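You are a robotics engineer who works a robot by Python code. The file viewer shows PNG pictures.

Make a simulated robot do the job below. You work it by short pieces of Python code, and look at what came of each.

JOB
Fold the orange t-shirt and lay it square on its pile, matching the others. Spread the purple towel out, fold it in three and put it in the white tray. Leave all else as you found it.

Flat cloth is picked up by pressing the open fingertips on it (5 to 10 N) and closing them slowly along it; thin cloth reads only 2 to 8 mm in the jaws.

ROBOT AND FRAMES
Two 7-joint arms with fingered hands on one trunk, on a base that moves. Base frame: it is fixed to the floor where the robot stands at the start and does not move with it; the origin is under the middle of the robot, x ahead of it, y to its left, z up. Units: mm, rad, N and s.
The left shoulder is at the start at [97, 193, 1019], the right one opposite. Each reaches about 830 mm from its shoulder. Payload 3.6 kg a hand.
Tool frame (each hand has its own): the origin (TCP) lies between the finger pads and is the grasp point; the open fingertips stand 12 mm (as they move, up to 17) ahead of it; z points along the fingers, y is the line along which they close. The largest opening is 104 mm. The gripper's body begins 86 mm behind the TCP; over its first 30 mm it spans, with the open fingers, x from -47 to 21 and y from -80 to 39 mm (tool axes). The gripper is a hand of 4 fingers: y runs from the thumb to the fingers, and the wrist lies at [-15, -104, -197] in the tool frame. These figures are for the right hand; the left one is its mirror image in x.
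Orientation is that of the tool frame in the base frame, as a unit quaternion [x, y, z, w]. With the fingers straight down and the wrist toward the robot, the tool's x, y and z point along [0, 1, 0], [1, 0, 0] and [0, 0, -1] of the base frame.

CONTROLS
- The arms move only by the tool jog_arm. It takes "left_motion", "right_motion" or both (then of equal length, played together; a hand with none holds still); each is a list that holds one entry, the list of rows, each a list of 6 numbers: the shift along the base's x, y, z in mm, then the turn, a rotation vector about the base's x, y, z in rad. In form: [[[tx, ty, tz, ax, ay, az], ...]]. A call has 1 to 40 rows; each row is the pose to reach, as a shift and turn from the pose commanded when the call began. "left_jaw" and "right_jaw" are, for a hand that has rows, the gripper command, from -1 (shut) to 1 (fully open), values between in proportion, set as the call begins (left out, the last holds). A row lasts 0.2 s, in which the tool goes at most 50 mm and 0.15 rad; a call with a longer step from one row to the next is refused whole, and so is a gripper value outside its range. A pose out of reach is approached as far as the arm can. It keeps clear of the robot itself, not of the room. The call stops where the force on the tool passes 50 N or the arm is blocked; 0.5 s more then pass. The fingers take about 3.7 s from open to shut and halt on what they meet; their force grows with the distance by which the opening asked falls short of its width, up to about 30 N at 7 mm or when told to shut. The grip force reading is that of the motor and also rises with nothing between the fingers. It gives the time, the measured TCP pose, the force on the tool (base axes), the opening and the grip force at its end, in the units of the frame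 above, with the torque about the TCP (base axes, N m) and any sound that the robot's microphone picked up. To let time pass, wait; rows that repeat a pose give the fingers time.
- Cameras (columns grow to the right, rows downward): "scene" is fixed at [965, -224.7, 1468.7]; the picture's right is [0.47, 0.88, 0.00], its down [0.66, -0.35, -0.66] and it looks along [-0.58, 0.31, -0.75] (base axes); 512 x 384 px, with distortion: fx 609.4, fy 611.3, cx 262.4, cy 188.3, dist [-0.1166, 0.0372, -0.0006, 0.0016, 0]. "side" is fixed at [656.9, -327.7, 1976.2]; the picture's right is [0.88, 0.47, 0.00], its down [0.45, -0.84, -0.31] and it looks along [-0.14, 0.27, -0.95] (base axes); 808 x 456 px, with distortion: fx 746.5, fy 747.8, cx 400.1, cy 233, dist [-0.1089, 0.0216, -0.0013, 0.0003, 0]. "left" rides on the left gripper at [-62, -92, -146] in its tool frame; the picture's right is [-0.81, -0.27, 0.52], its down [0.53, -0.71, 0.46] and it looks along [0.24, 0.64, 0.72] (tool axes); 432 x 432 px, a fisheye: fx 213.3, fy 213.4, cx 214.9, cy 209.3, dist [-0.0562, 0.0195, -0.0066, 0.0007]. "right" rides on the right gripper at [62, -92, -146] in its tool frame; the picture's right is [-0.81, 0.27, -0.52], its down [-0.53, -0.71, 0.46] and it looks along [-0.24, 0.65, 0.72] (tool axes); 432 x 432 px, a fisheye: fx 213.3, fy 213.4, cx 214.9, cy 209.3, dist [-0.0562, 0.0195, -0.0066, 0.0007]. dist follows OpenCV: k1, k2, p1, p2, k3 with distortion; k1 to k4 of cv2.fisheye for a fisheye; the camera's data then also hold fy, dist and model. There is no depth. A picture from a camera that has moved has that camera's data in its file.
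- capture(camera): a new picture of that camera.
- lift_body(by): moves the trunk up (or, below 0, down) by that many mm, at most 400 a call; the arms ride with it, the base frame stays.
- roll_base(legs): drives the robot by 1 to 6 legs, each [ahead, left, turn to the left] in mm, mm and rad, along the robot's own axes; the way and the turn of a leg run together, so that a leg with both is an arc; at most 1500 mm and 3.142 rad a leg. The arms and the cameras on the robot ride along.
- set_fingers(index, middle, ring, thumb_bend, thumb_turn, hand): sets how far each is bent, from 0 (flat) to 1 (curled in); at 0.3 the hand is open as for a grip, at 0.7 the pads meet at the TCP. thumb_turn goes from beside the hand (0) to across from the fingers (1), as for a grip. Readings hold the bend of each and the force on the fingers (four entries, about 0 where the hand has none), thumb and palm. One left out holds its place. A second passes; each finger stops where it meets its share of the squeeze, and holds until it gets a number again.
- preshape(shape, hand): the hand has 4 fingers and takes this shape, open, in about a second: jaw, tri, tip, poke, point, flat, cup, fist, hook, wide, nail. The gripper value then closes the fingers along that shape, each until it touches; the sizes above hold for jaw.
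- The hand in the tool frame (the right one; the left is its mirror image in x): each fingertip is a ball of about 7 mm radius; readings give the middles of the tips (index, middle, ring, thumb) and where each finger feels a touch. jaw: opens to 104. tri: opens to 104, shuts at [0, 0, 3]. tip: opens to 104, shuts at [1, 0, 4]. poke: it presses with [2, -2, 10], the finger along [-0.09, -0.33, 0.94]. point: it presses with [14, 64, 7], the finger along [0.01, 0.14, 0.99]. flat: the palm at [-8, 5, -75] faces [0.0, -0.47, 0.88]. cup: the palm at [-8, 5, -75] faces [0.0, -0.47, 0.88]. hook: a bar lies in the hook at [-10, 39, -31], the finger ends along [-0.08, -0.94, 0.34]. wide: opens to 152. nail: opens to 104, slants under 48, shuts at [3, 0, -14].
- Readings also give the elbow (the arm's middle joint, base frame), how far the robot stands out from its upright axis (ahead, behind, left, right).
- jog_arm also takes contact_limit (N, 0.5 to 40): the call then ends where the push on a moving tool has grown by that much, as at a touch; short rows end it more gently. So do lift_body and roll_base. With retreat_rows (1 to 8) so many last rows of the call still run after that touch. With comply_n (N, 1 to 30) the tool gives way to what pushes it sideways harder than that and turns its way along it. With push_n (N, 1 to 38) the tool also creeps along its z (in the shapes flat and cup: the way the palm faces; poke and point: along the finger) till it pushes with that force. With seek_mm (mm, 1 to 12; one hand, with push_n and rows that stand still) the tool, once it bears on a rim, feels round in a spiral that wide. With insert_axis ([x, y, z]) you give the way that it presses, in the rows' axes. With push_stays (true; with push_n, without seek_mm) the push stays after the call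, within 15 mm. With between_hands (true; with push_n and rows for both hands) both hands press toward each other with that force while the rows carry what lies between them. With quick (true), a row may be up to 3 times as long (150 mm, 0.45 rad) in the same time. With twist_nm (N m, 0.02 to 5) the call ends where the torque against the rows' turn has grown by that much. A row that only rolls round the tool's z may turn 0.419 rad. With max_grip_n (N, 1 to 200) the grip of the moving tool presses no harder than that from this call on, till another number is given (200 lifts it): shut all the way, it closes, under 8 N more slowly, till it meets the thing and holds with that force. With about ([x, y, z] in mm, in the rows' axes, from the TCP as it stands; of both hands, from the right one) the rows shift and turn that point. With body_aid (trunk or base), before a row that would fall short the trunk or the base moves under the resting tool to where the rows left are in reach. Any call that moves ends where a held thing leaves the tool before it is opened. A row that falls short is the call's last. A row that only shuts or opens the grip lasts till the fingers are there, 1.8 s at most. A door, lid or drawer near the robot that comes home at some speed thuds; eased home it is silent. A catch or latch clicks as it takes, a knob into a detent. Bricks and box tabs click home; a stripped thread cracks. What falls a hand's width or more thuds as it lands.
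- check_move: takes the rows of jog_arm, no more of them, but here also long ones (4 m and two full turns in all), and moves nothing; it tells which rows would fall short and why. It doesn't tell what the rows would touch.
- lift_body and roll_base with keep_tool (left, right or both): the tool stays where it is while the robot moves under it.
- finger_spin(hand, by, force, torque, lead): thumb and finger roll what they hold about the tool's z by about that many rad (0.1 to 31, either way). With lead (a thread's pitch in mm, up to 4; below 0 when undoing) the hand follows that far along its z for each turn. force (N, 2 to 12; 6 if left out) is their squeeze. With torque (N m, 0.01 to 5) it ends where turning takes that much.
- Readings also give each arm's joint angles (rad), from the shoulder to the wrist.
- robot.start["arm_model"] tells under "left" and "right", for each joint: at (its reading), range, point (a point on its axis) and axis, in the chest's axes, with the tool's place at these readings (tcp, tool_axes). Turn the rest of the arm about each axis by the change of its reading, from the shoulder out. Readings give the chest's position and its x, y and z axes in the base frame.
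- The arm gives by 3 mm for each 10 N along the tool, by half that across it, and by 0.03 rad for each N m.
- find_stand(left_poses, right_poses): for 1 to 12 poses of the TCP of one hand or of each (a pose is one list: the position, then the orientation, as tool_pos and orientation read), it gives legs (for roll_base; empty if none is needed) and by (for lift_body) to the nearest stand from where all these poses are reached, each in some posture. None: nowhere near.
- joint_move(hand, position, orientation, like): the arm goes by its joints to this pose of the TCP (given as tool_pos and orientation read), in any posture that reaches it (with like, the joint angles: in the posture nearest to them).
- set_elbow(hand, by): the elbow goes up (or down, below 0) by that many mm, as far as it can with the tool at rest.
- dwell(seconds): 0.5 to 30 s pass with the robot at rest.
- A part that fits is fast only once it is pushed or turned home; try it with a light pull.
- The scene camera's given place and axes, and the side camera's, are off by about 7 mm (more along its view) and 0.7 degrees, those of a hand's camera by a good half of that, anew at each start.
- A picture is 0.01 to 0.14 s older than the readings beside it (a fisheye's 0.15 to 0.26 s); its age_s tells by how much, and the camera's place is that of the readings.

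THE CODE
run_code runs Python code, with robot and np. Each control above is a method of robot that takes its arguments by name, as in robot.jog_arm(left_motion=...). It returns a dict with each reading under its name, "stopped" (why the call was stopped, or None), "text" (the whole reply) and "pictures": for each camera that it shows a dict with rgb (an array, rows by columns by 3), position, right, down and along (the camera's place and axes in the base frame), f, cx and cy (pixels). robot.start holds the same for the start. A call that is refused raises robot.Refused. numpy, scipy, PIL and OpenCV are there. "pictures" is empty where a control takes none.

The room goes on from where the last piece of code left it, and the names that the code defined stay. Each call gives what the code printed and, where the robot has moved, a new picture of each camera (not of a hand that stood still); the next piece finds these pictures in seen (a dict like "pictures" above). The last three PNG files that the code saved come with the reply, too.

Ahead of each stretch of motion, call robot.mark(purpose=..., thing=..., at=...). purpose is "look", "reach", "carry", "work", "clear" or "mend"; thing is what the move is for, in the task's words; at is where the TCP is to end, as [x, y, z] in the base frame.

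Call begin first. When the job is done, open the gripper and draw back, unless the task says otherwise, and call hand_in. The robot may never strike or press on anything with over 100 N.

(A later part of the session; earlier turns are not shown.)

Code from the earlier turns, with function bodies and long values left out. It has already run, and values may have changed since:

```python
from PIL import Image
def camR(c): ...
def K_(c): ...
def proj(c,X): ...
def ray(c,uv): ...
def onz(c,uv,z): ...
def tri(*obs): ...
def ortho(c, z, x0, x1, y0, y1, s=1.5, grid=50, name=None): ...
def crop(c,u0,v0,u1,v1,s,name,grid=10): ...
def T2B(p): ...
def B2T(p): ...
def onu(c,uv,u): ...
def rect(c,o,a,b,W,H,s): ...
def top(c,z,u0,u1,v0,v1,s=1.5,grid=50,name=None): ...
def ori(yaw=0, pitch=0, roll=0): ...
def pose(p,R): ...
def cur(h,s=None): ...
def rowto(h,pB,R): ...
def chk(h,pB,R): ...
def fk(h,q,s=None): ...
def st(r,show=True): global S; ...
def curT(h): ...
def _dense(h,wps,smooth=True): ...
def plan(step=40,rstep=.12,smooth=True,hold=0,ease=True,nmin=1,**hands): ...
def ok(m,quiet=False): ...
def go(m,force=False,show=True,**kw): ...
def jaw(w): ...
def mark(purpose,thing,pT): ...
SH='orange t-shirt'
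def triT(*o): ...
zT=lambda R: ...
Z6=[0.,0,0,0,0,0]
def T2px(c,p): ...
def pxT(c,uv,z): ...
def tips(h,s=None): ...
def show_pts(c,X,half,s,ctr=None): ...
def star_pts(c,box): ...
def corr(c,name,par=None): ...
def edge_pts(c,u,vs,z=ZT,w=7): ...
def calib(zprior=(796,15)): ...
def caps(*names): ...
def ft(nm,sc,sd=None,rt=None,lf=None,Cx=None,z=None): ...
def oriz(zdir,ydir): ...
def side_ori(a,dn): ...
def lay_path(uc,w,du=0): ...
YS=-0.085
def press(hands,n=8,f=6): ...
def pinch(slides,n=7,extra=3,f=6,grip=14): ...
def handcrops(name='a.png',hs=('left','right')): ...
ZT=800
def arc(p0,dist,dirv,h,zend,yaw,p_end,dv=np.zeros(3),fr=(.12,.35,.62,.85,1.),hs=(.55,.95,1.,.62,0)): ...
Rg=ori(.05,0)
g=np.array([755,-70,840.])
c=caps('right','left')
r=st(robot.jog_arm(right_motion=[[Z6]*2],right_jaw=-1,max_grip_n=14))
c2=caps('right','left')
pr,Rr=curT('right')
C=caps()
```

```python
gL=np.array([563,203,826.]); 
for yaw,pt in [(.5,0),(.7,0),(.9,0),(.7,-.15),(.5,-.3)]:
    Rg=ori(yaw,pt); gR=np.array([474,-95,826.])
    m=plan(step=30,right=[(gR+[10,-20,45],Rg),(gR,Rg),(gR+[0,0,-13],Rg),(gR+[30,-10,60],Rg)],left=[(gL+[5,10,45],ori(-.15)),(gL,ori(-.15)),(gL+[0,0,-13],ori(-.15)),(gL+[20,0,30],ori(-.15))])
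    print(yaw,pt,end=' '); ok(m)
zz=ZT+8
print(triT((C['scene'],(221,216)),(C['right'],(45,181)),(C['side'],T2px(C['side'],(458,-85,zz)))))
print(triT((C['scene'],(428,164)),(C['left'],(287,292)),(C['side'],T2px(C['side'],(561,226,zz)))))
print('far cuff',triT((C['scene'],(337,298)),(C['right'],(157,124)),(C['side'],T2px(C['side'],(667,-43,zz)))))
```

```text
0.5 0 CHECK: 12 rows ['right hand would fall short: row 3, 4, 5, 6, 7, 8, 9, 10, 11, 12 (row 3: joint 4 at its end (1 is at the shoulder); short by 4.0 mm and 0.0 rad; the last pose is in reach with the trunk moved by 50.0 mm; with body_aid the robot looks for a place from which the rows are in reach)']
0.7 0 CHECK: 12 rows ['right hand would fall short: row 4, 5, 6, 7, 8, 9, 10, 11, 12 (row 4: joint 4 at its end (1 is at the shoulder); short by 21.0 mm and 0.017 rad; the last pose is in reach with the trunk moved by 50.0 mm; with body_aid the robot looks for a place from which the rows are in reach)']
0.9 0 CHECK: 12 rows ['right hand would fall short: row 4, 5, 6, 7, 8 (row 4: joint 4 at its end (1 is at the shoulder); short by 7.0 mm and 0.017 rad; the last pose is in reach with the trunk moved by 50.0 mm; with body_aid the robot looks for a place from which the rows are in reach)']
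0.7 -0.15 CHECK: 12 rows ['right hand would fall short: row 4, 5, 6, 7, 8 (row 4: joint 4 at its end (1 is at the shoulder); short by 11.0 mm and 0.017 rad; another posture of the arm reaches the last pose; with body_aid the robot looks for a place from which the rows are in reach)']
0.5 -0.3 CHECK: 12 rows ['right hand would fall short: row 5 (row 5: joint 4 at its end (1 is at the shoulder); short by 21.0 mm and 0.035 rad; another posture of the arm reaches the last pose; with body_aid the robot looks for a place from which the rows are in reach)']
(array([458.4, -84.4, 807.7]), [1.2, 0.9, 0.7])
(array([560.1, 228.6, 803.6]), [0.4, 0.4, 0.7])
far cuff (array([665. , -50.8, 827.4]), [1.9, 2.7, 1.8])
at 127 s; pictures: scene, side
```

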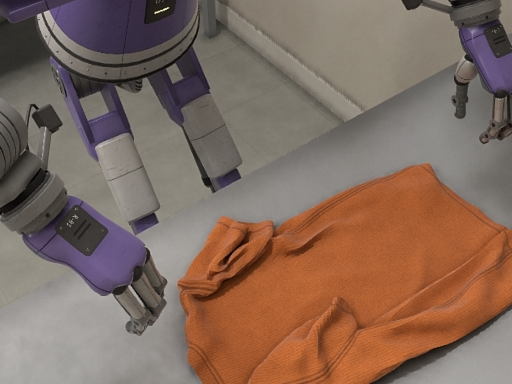

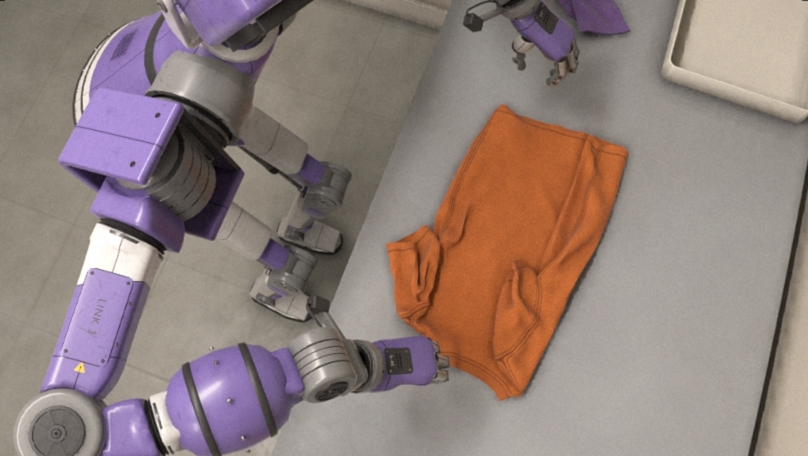

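```python
gR=np.array([469.5,-98,826.]); gL=np.array([559,207,826.]); RgR=ori(.52,0); RgL=ori(-.15,0)
mark('reach',SH,gR)
st(robot.lift_body(by=100,keep_tool='both'))
m=plan(step=32,right=[(gR+[8,-20,45],RgR),(gR,RgR)],left=[(gL+[5,8,40],RgL),(gL,RgL)])
go(m,left_jaw=jaw(36),right_jaw=jaw(36))
handcrops();
```

```text
left T [599.7 250.6 908.1] F [-0.1  0.5  0.2] w 35.5 g 0.0 ff [0.0, 0.1, 0.1, 0.0, 0.0, 0.1]
right T [ 560.  -269.7  909.2] F [-0.4  0.2 -0.2] w 39.0 g 0.0 ff [0.0, 0.1, 0.0, 0.0, 0.1, 0.0]
t 128.8 base [149.3, 18.4, 0.137] chest [165.8, 22.9, 1279.8] [-497.0, 40.0]
left T [559.1 207.3 827.1] F [0.2 0.1 0.1] w 35.1 g 0.0 ff [0.1, 0.0, 0.1, 0.0, 0.0, 0.0]
right T [469.6 -98.  827.2] F [-0.5 -0.   0. ] w 35.9 g 0.1 ff [0.0, 0.0, 0.0, 0.0, 0.0, 0.0]
t 131.1 base [149.3, 18.4, 0.137] chest [166.2, 22.9, 1279.2] [-497.0, 40.0]
at 131 s; pictures: scene, right, left, side, a.png
```

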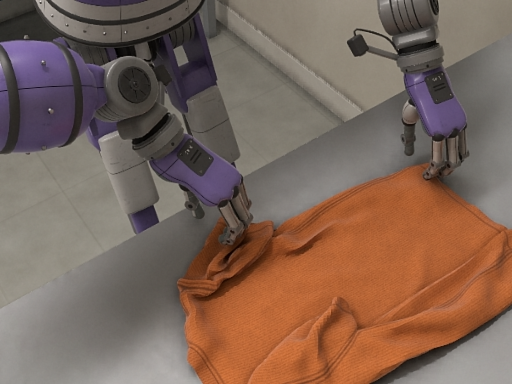

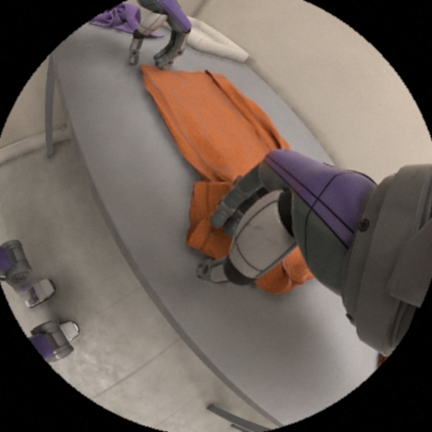

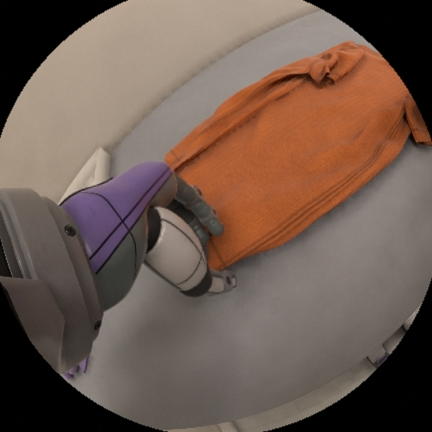

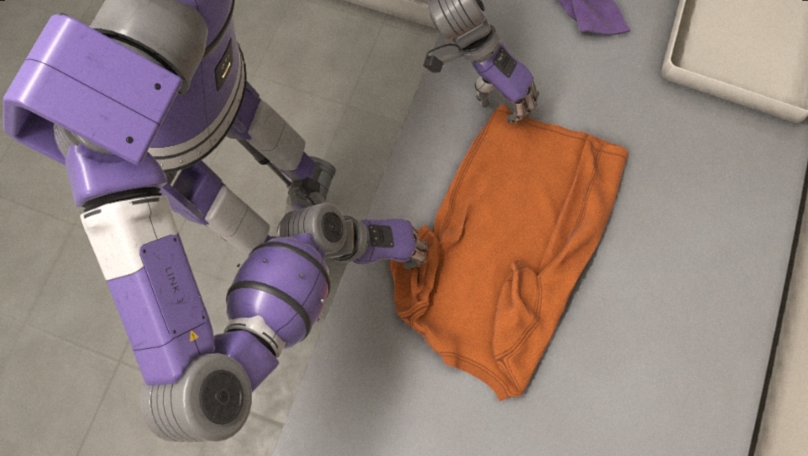

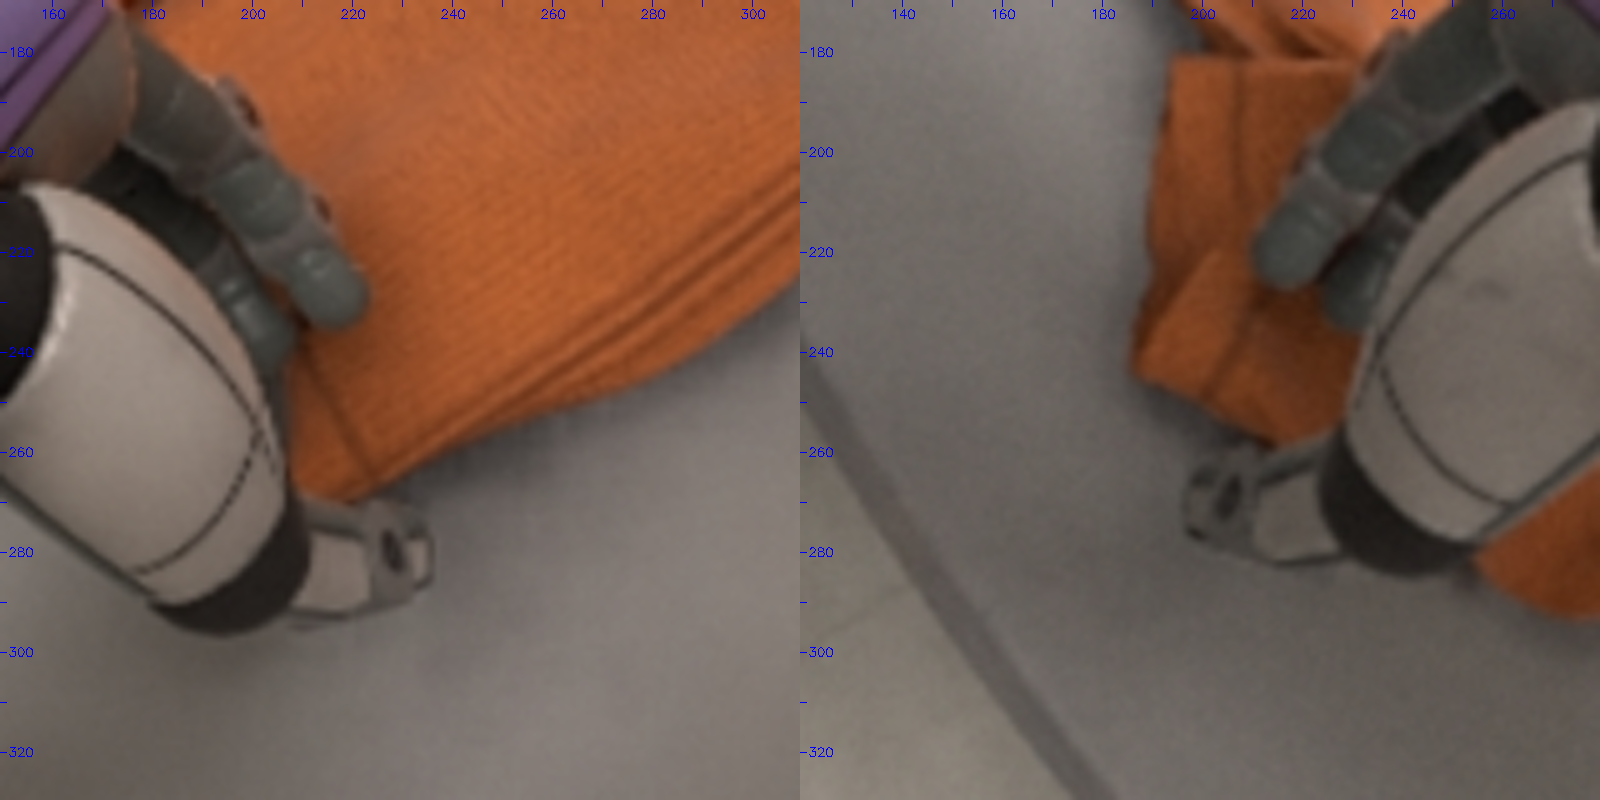

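```python
mark('work',SH,(483,-90,813))
press(['left','right'])
pinch({'left':np.array([15,-5,0.]),'right':15*np.array([.869,.495,0])})
handcrops();
```

```text
left T [559.7 206.3 813.4] F [-0.   1.1  6.4] w 34.8 g 0.0 ff [0.0, 0.0, 0.0, 0.0, 0.0, 0.1]
right T [470.3 -97.8 814.4] F [-0.3 -1.3  5.9] w 34.6 g 0.0 ff [0.0, 0.0, 0.0, 0.0, 0.0, 0.0]
t 133.2 base [149.3, 18.3, 0.137] chest [165.5, 22.7, 1279.3] [-497.0, 40.0]
left T [575.2 202.  814.2] F [0.2 0.7 6.6] w 0.0 g 13.9 ff [0.0, 0.0, 0.0, 0.1, 0.1, 0.0]
right T [482.7 -89.9 814.6] F [-0.8 -0.5  5.6] w 0.0 g 14.6 ff [0.1, 0.0, 0.1, 0.0, 0.0, 0.0]
t 135.7 base [149.3, 18.4, 0.137] chest [165.5, 22.8, 1279.2] [-497.0, 40.0]
left [[-5.1, 3.9, 5.0], [10.6, 3.3, 4.1], [28.0, 0.1, -0.5], [1.3, -10.2, 4.3]]
right [[4.5, 3.8, 4.4], [-10.6, 2.2, 4.2], [-27.1, -1.3, 0.4], [-1.3, -7.9, 4.3]]
at 136 s; pictures: scene, right, left, side, a.png
```

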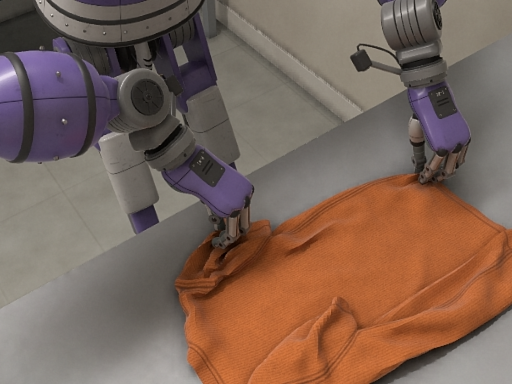

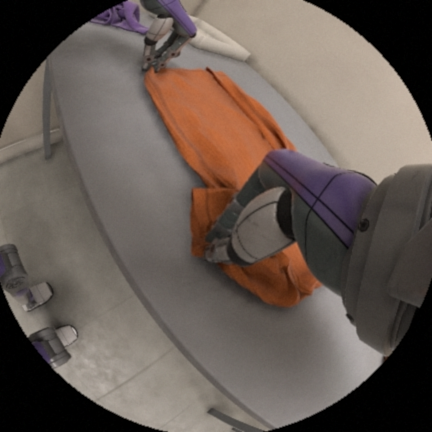

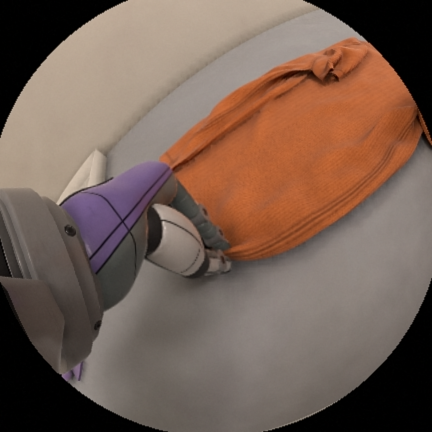

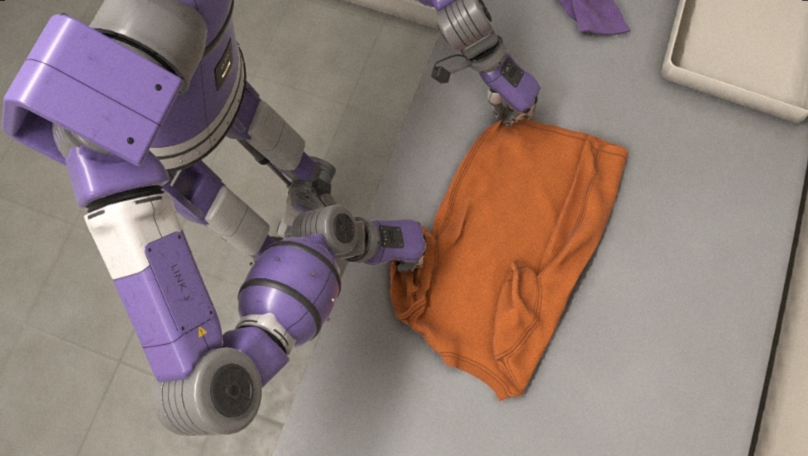

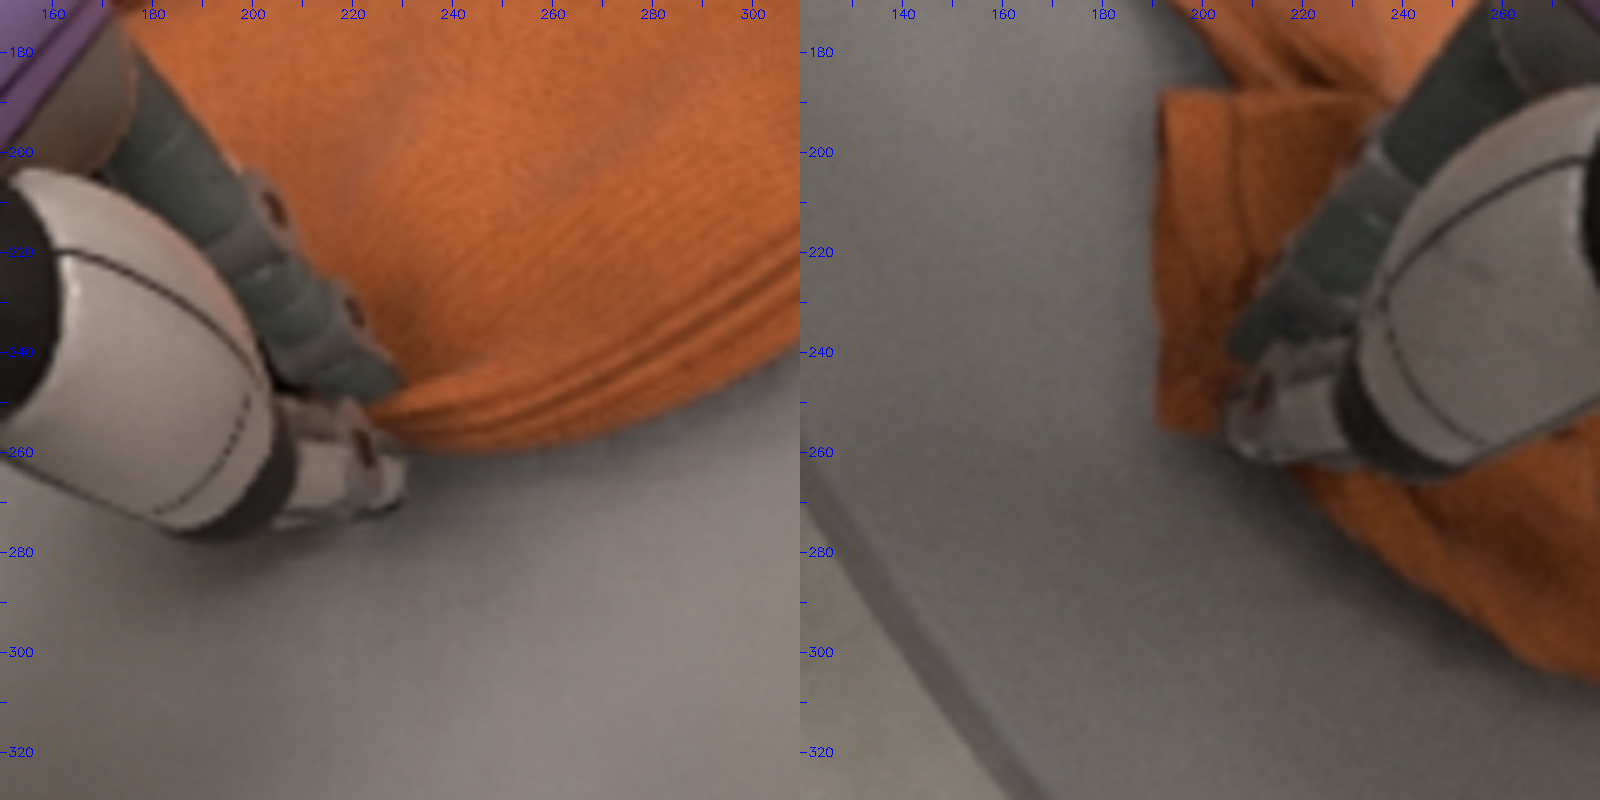

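```python
pl,_=curT('left'); pr,_=curT('right')
Lw=arc(pl,76,np.array([.995,-.08,0]),34,829,-.12,-.4,np.array([0,6.,0]))
Rw=[((492,-98,868),ori(.42,0)),((535,-108,912),ori(.25,-.08)),((595,-114,915),ori(.05,-.18)),((645,-116,882),ori(-.12,-.27)),((672,-116,846),ori(-.25,-.33))]
mark('work',SH,Rw[-1][0])
go(plan(step=20,rstep=.07,left=Lw,right=Rw))
C=caps()
top(C['side'],ZT+10,480,880,-280,300,2.4,50,'a.png')
Image.fromarray(np.hstack([top(C['left'],ZT+10,500,820,-100,260,2.2,50),top(C['right'],ZT+10,500,820,-270,90,2.2,50)])).save('b.png')
```

```text
left T [650.1 201.6 826.3] F [-0.1 -0.4 -0.3] w 0.0 g 13.8 ff [0.0, 0.1, 0.0, 0.0, 0.0, 0.0]
right T [ 672.2 -116.8  843.2] F [-0.6  0.1  0. ] w 0.0 g 14.0 ff [0.1, 0.0, 0.0, 0.0, 0.1, 0.0]
t 139.4 base [149.3, 18.4, 0.137] chest [166.0, 22.8, 1279.4] [-497.0, 40.0]
at 139 s; pictures: scene, right, left, side, a.png, b.png
```

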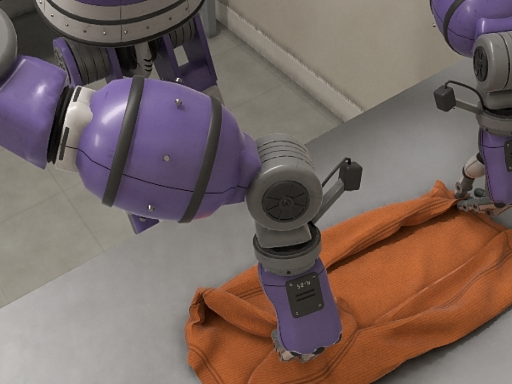

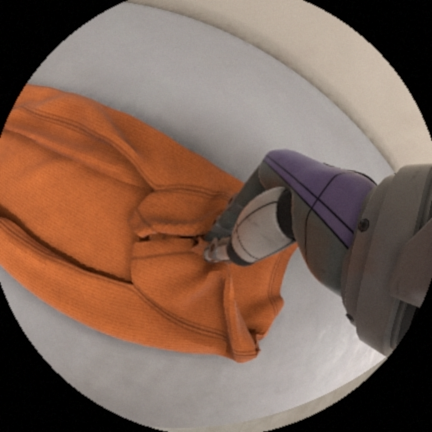

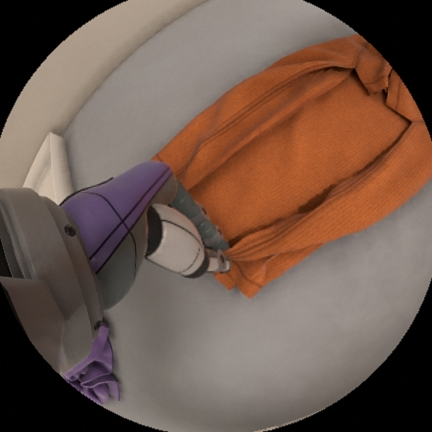

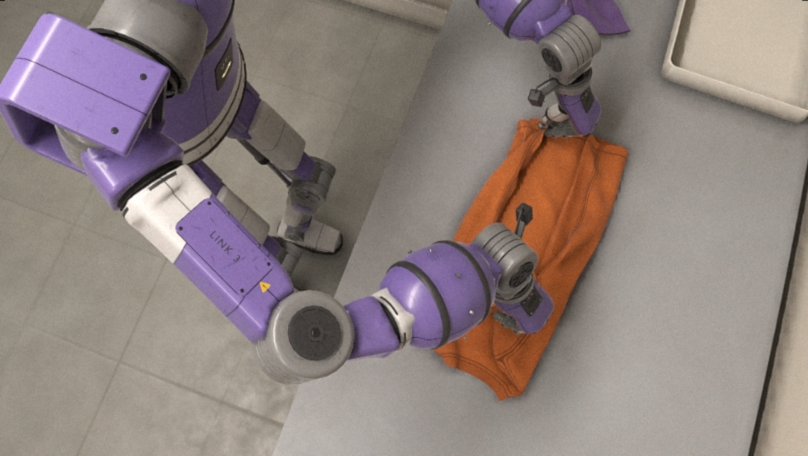

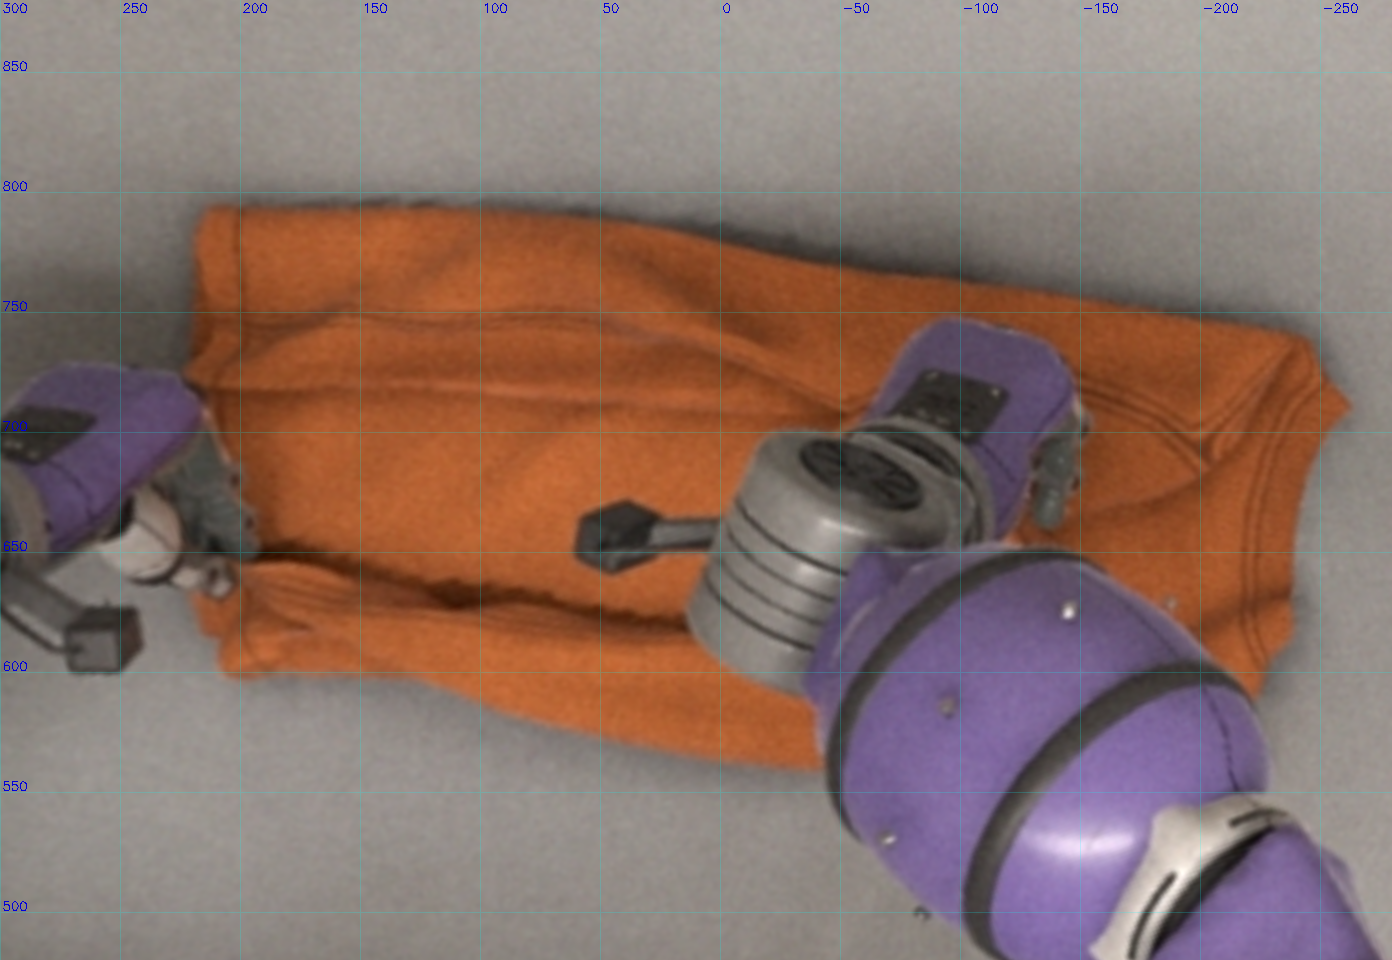

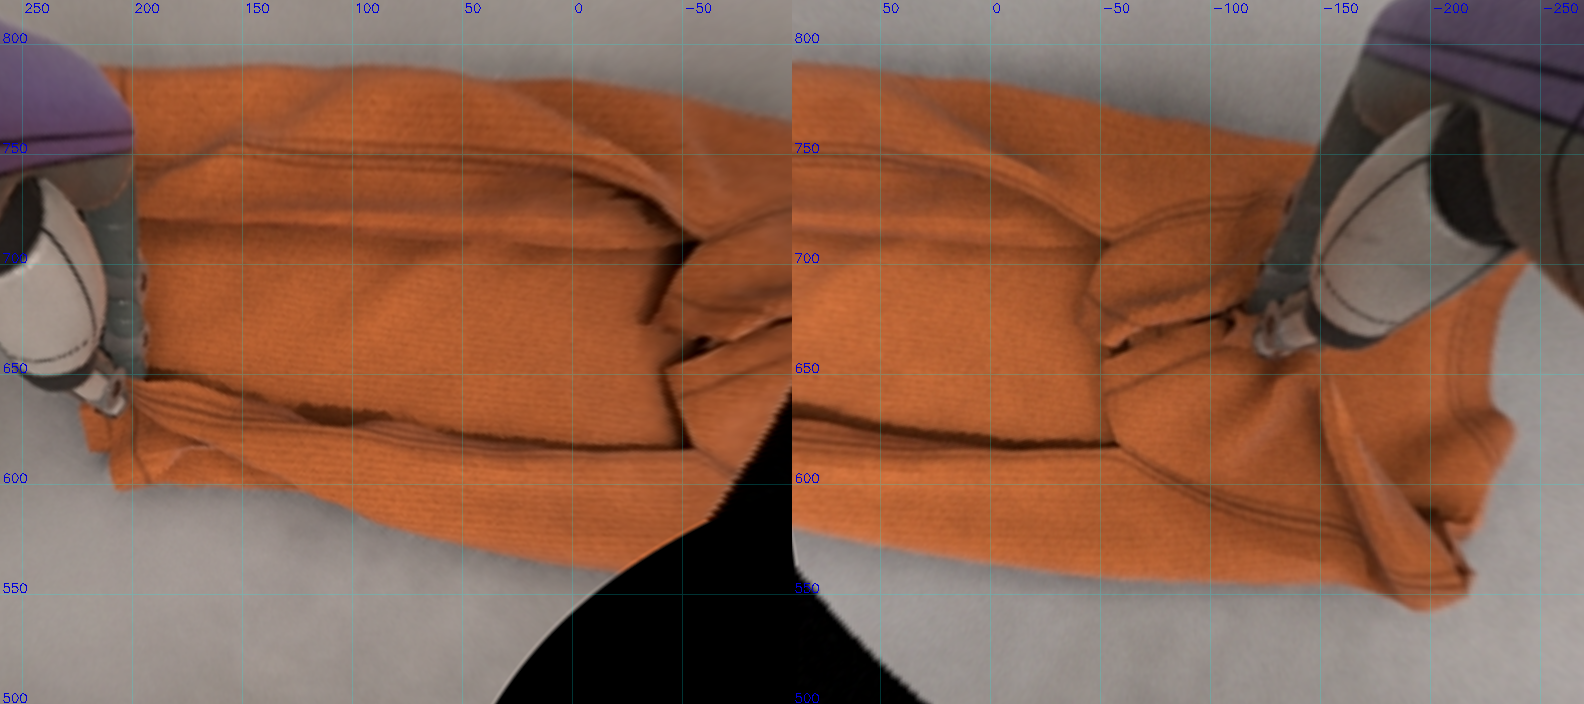

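```python
mark('work',SH,(722,-110,842))
go(plan(step=10,rstep=.05,left=[((660,202,831),ori(-.12,-.4)),((668,203,826),ori(-.12,-.42))],right=[((698,-113,848),ori(-.27,-.36)),((722,-110,842),ori(-.3,-.4))]))
C=caps()
top(C['side'],ZT+10,480,880,-280,300,2.4,50,'a.png')
Image.fromarray(np.hstack([top(C['left'],ZT+10,500,820,-100,260,2.2,50),top(C['right'],ZT+10,500,820,-270,90,2.2,50)])).save('b.png')
```

```text
left T [668.2 202.9 825.7] F [ 0.1 -0.1  0.1] w 0.0 g 13.7 ff [0.0, 0.1, 0.0, 0.0, 0.0, 0.0]
right T [ 722.1 -110.3  842.1] F [-0.5 -0.2 -0.3] w 0.0 g 14.0 ff [0.0, 0.0, 0.0, 0.0, 0.0, 0.0]
t 141.3 base [149.3, 18.3, 0.137] chest [166.0, 22.7, 1279.4] [-497.0, 40.0]
at 142 s; pictures: scene, right, left, side, a.png, b.png
```

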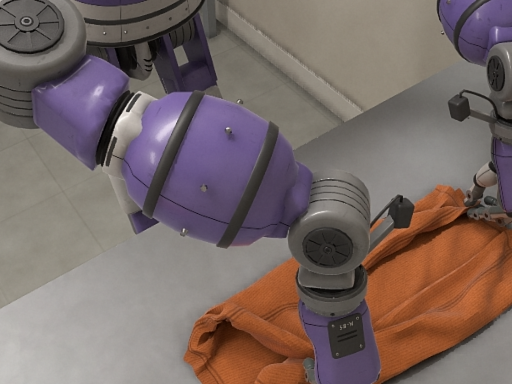

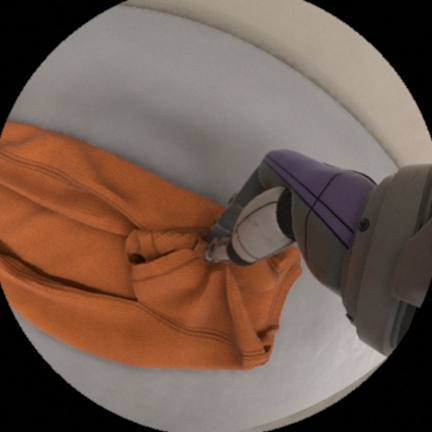

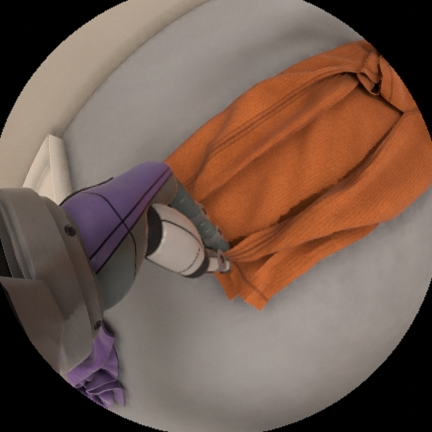

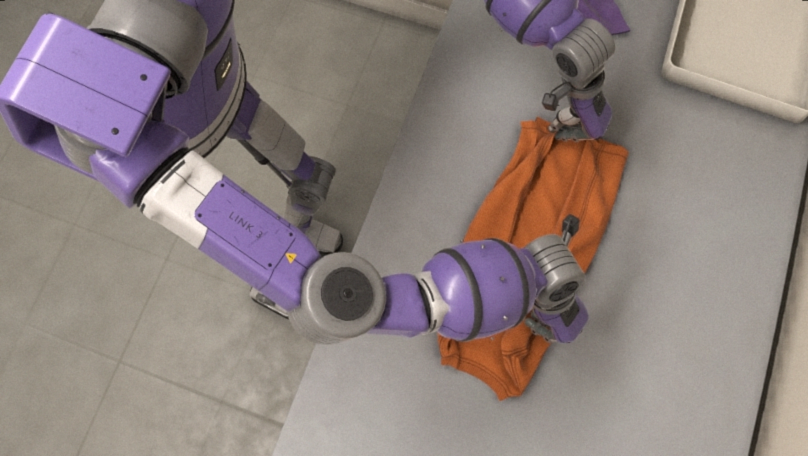

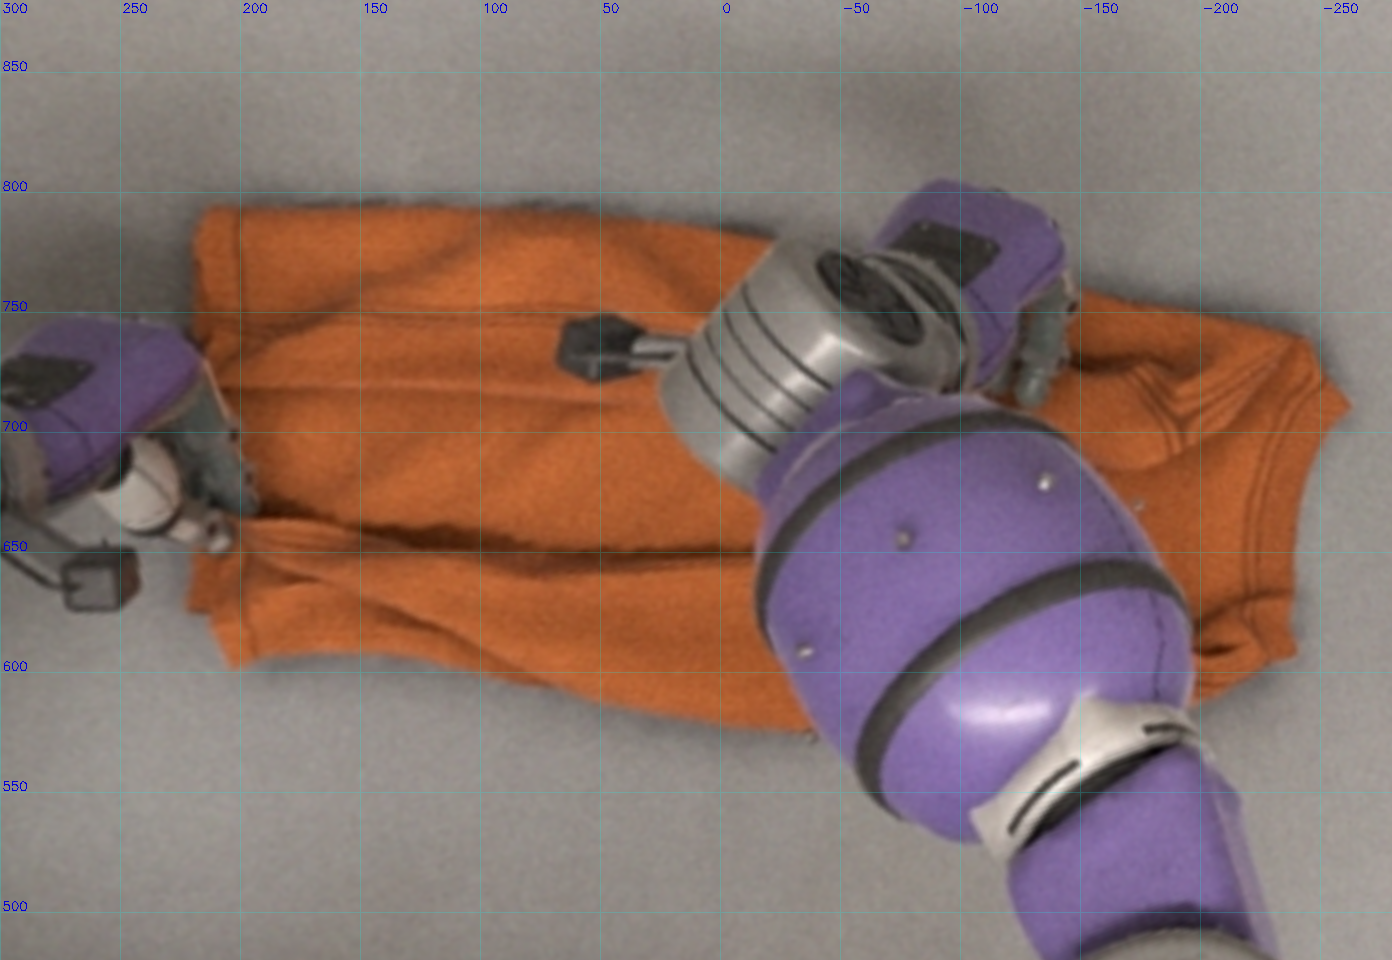

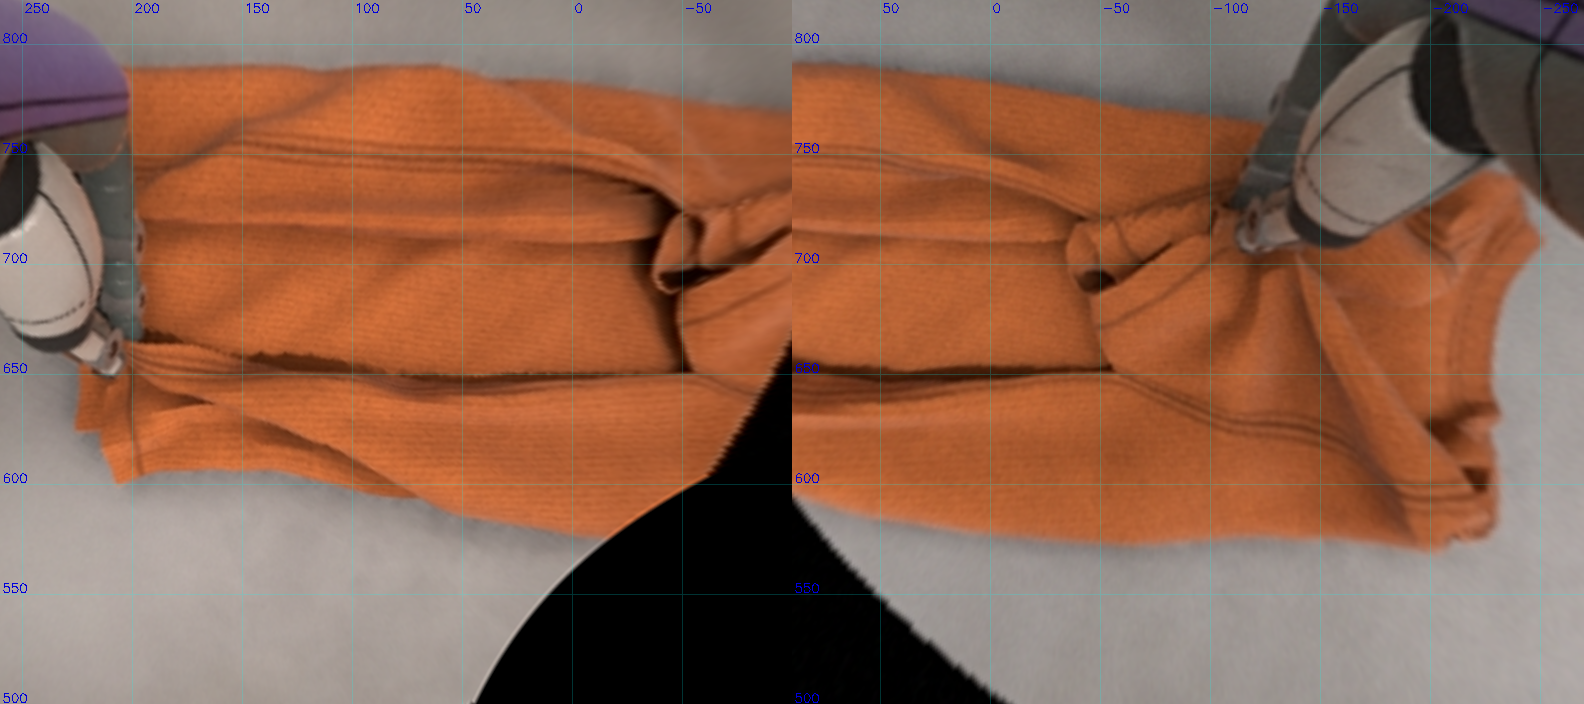

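```python
mark('work',SH,(729,-122,842))
go(plan(step=6,rstep=.05,left=[((677,207,825),ori(-.12,-.42))],right=[((729,-122,842),ori(-.3,-.4))]),show=False)
pl,Rl=curT('left'); pr,Rr=curT('right')
mark('clear',SH,(620,-320,940))
go(plan(left=[(pl+[4,0,4],Rl)],right=[(pr+[4,0,3],Rr)],hold=4),left_jaw=jaw(26),right_jaw=jaw(26),show=False)
go(plan(step=34,left=[(pl+[22,3,42],Rl),((740,230,950),ori(-.7,.1))],right=[(pr+[20,-5,45],Rr),((620,-320,940),ori(.9,0))]),left_jaw=jaw(44),right_jaw=jaw(44))
C=caps()
top(C['side'],ZT+10,480,880,-280,300,2.4,50,'a.png')
crop(C['scene'],170,240,390,384,6,'b.png')
crop(C['right'],60,60,260,260,5,'c.png')
```

```text
left T [739.7 231.  950.5] F [ 0.4  0.4 -0.3] w 43.6 g 0.1 ff [0.0, 0.1, 0.0, 0.1, 0.0, 0.0]
right T [ 619.3 -320.1  940.6] F [-0.5 -0.   0. ] w 45.0 g 0.1 ff [0.0, 0.0, 0.1, 0.1, 0.0, 0.0]
t 147.3 base [149.3, 18.4, 0.137] chest [166.1, 23.0, 1279.0] [-497.0, 40.0]
at 147 s; pictures: scene, right, left, side, a.png, b.png, c.png
```

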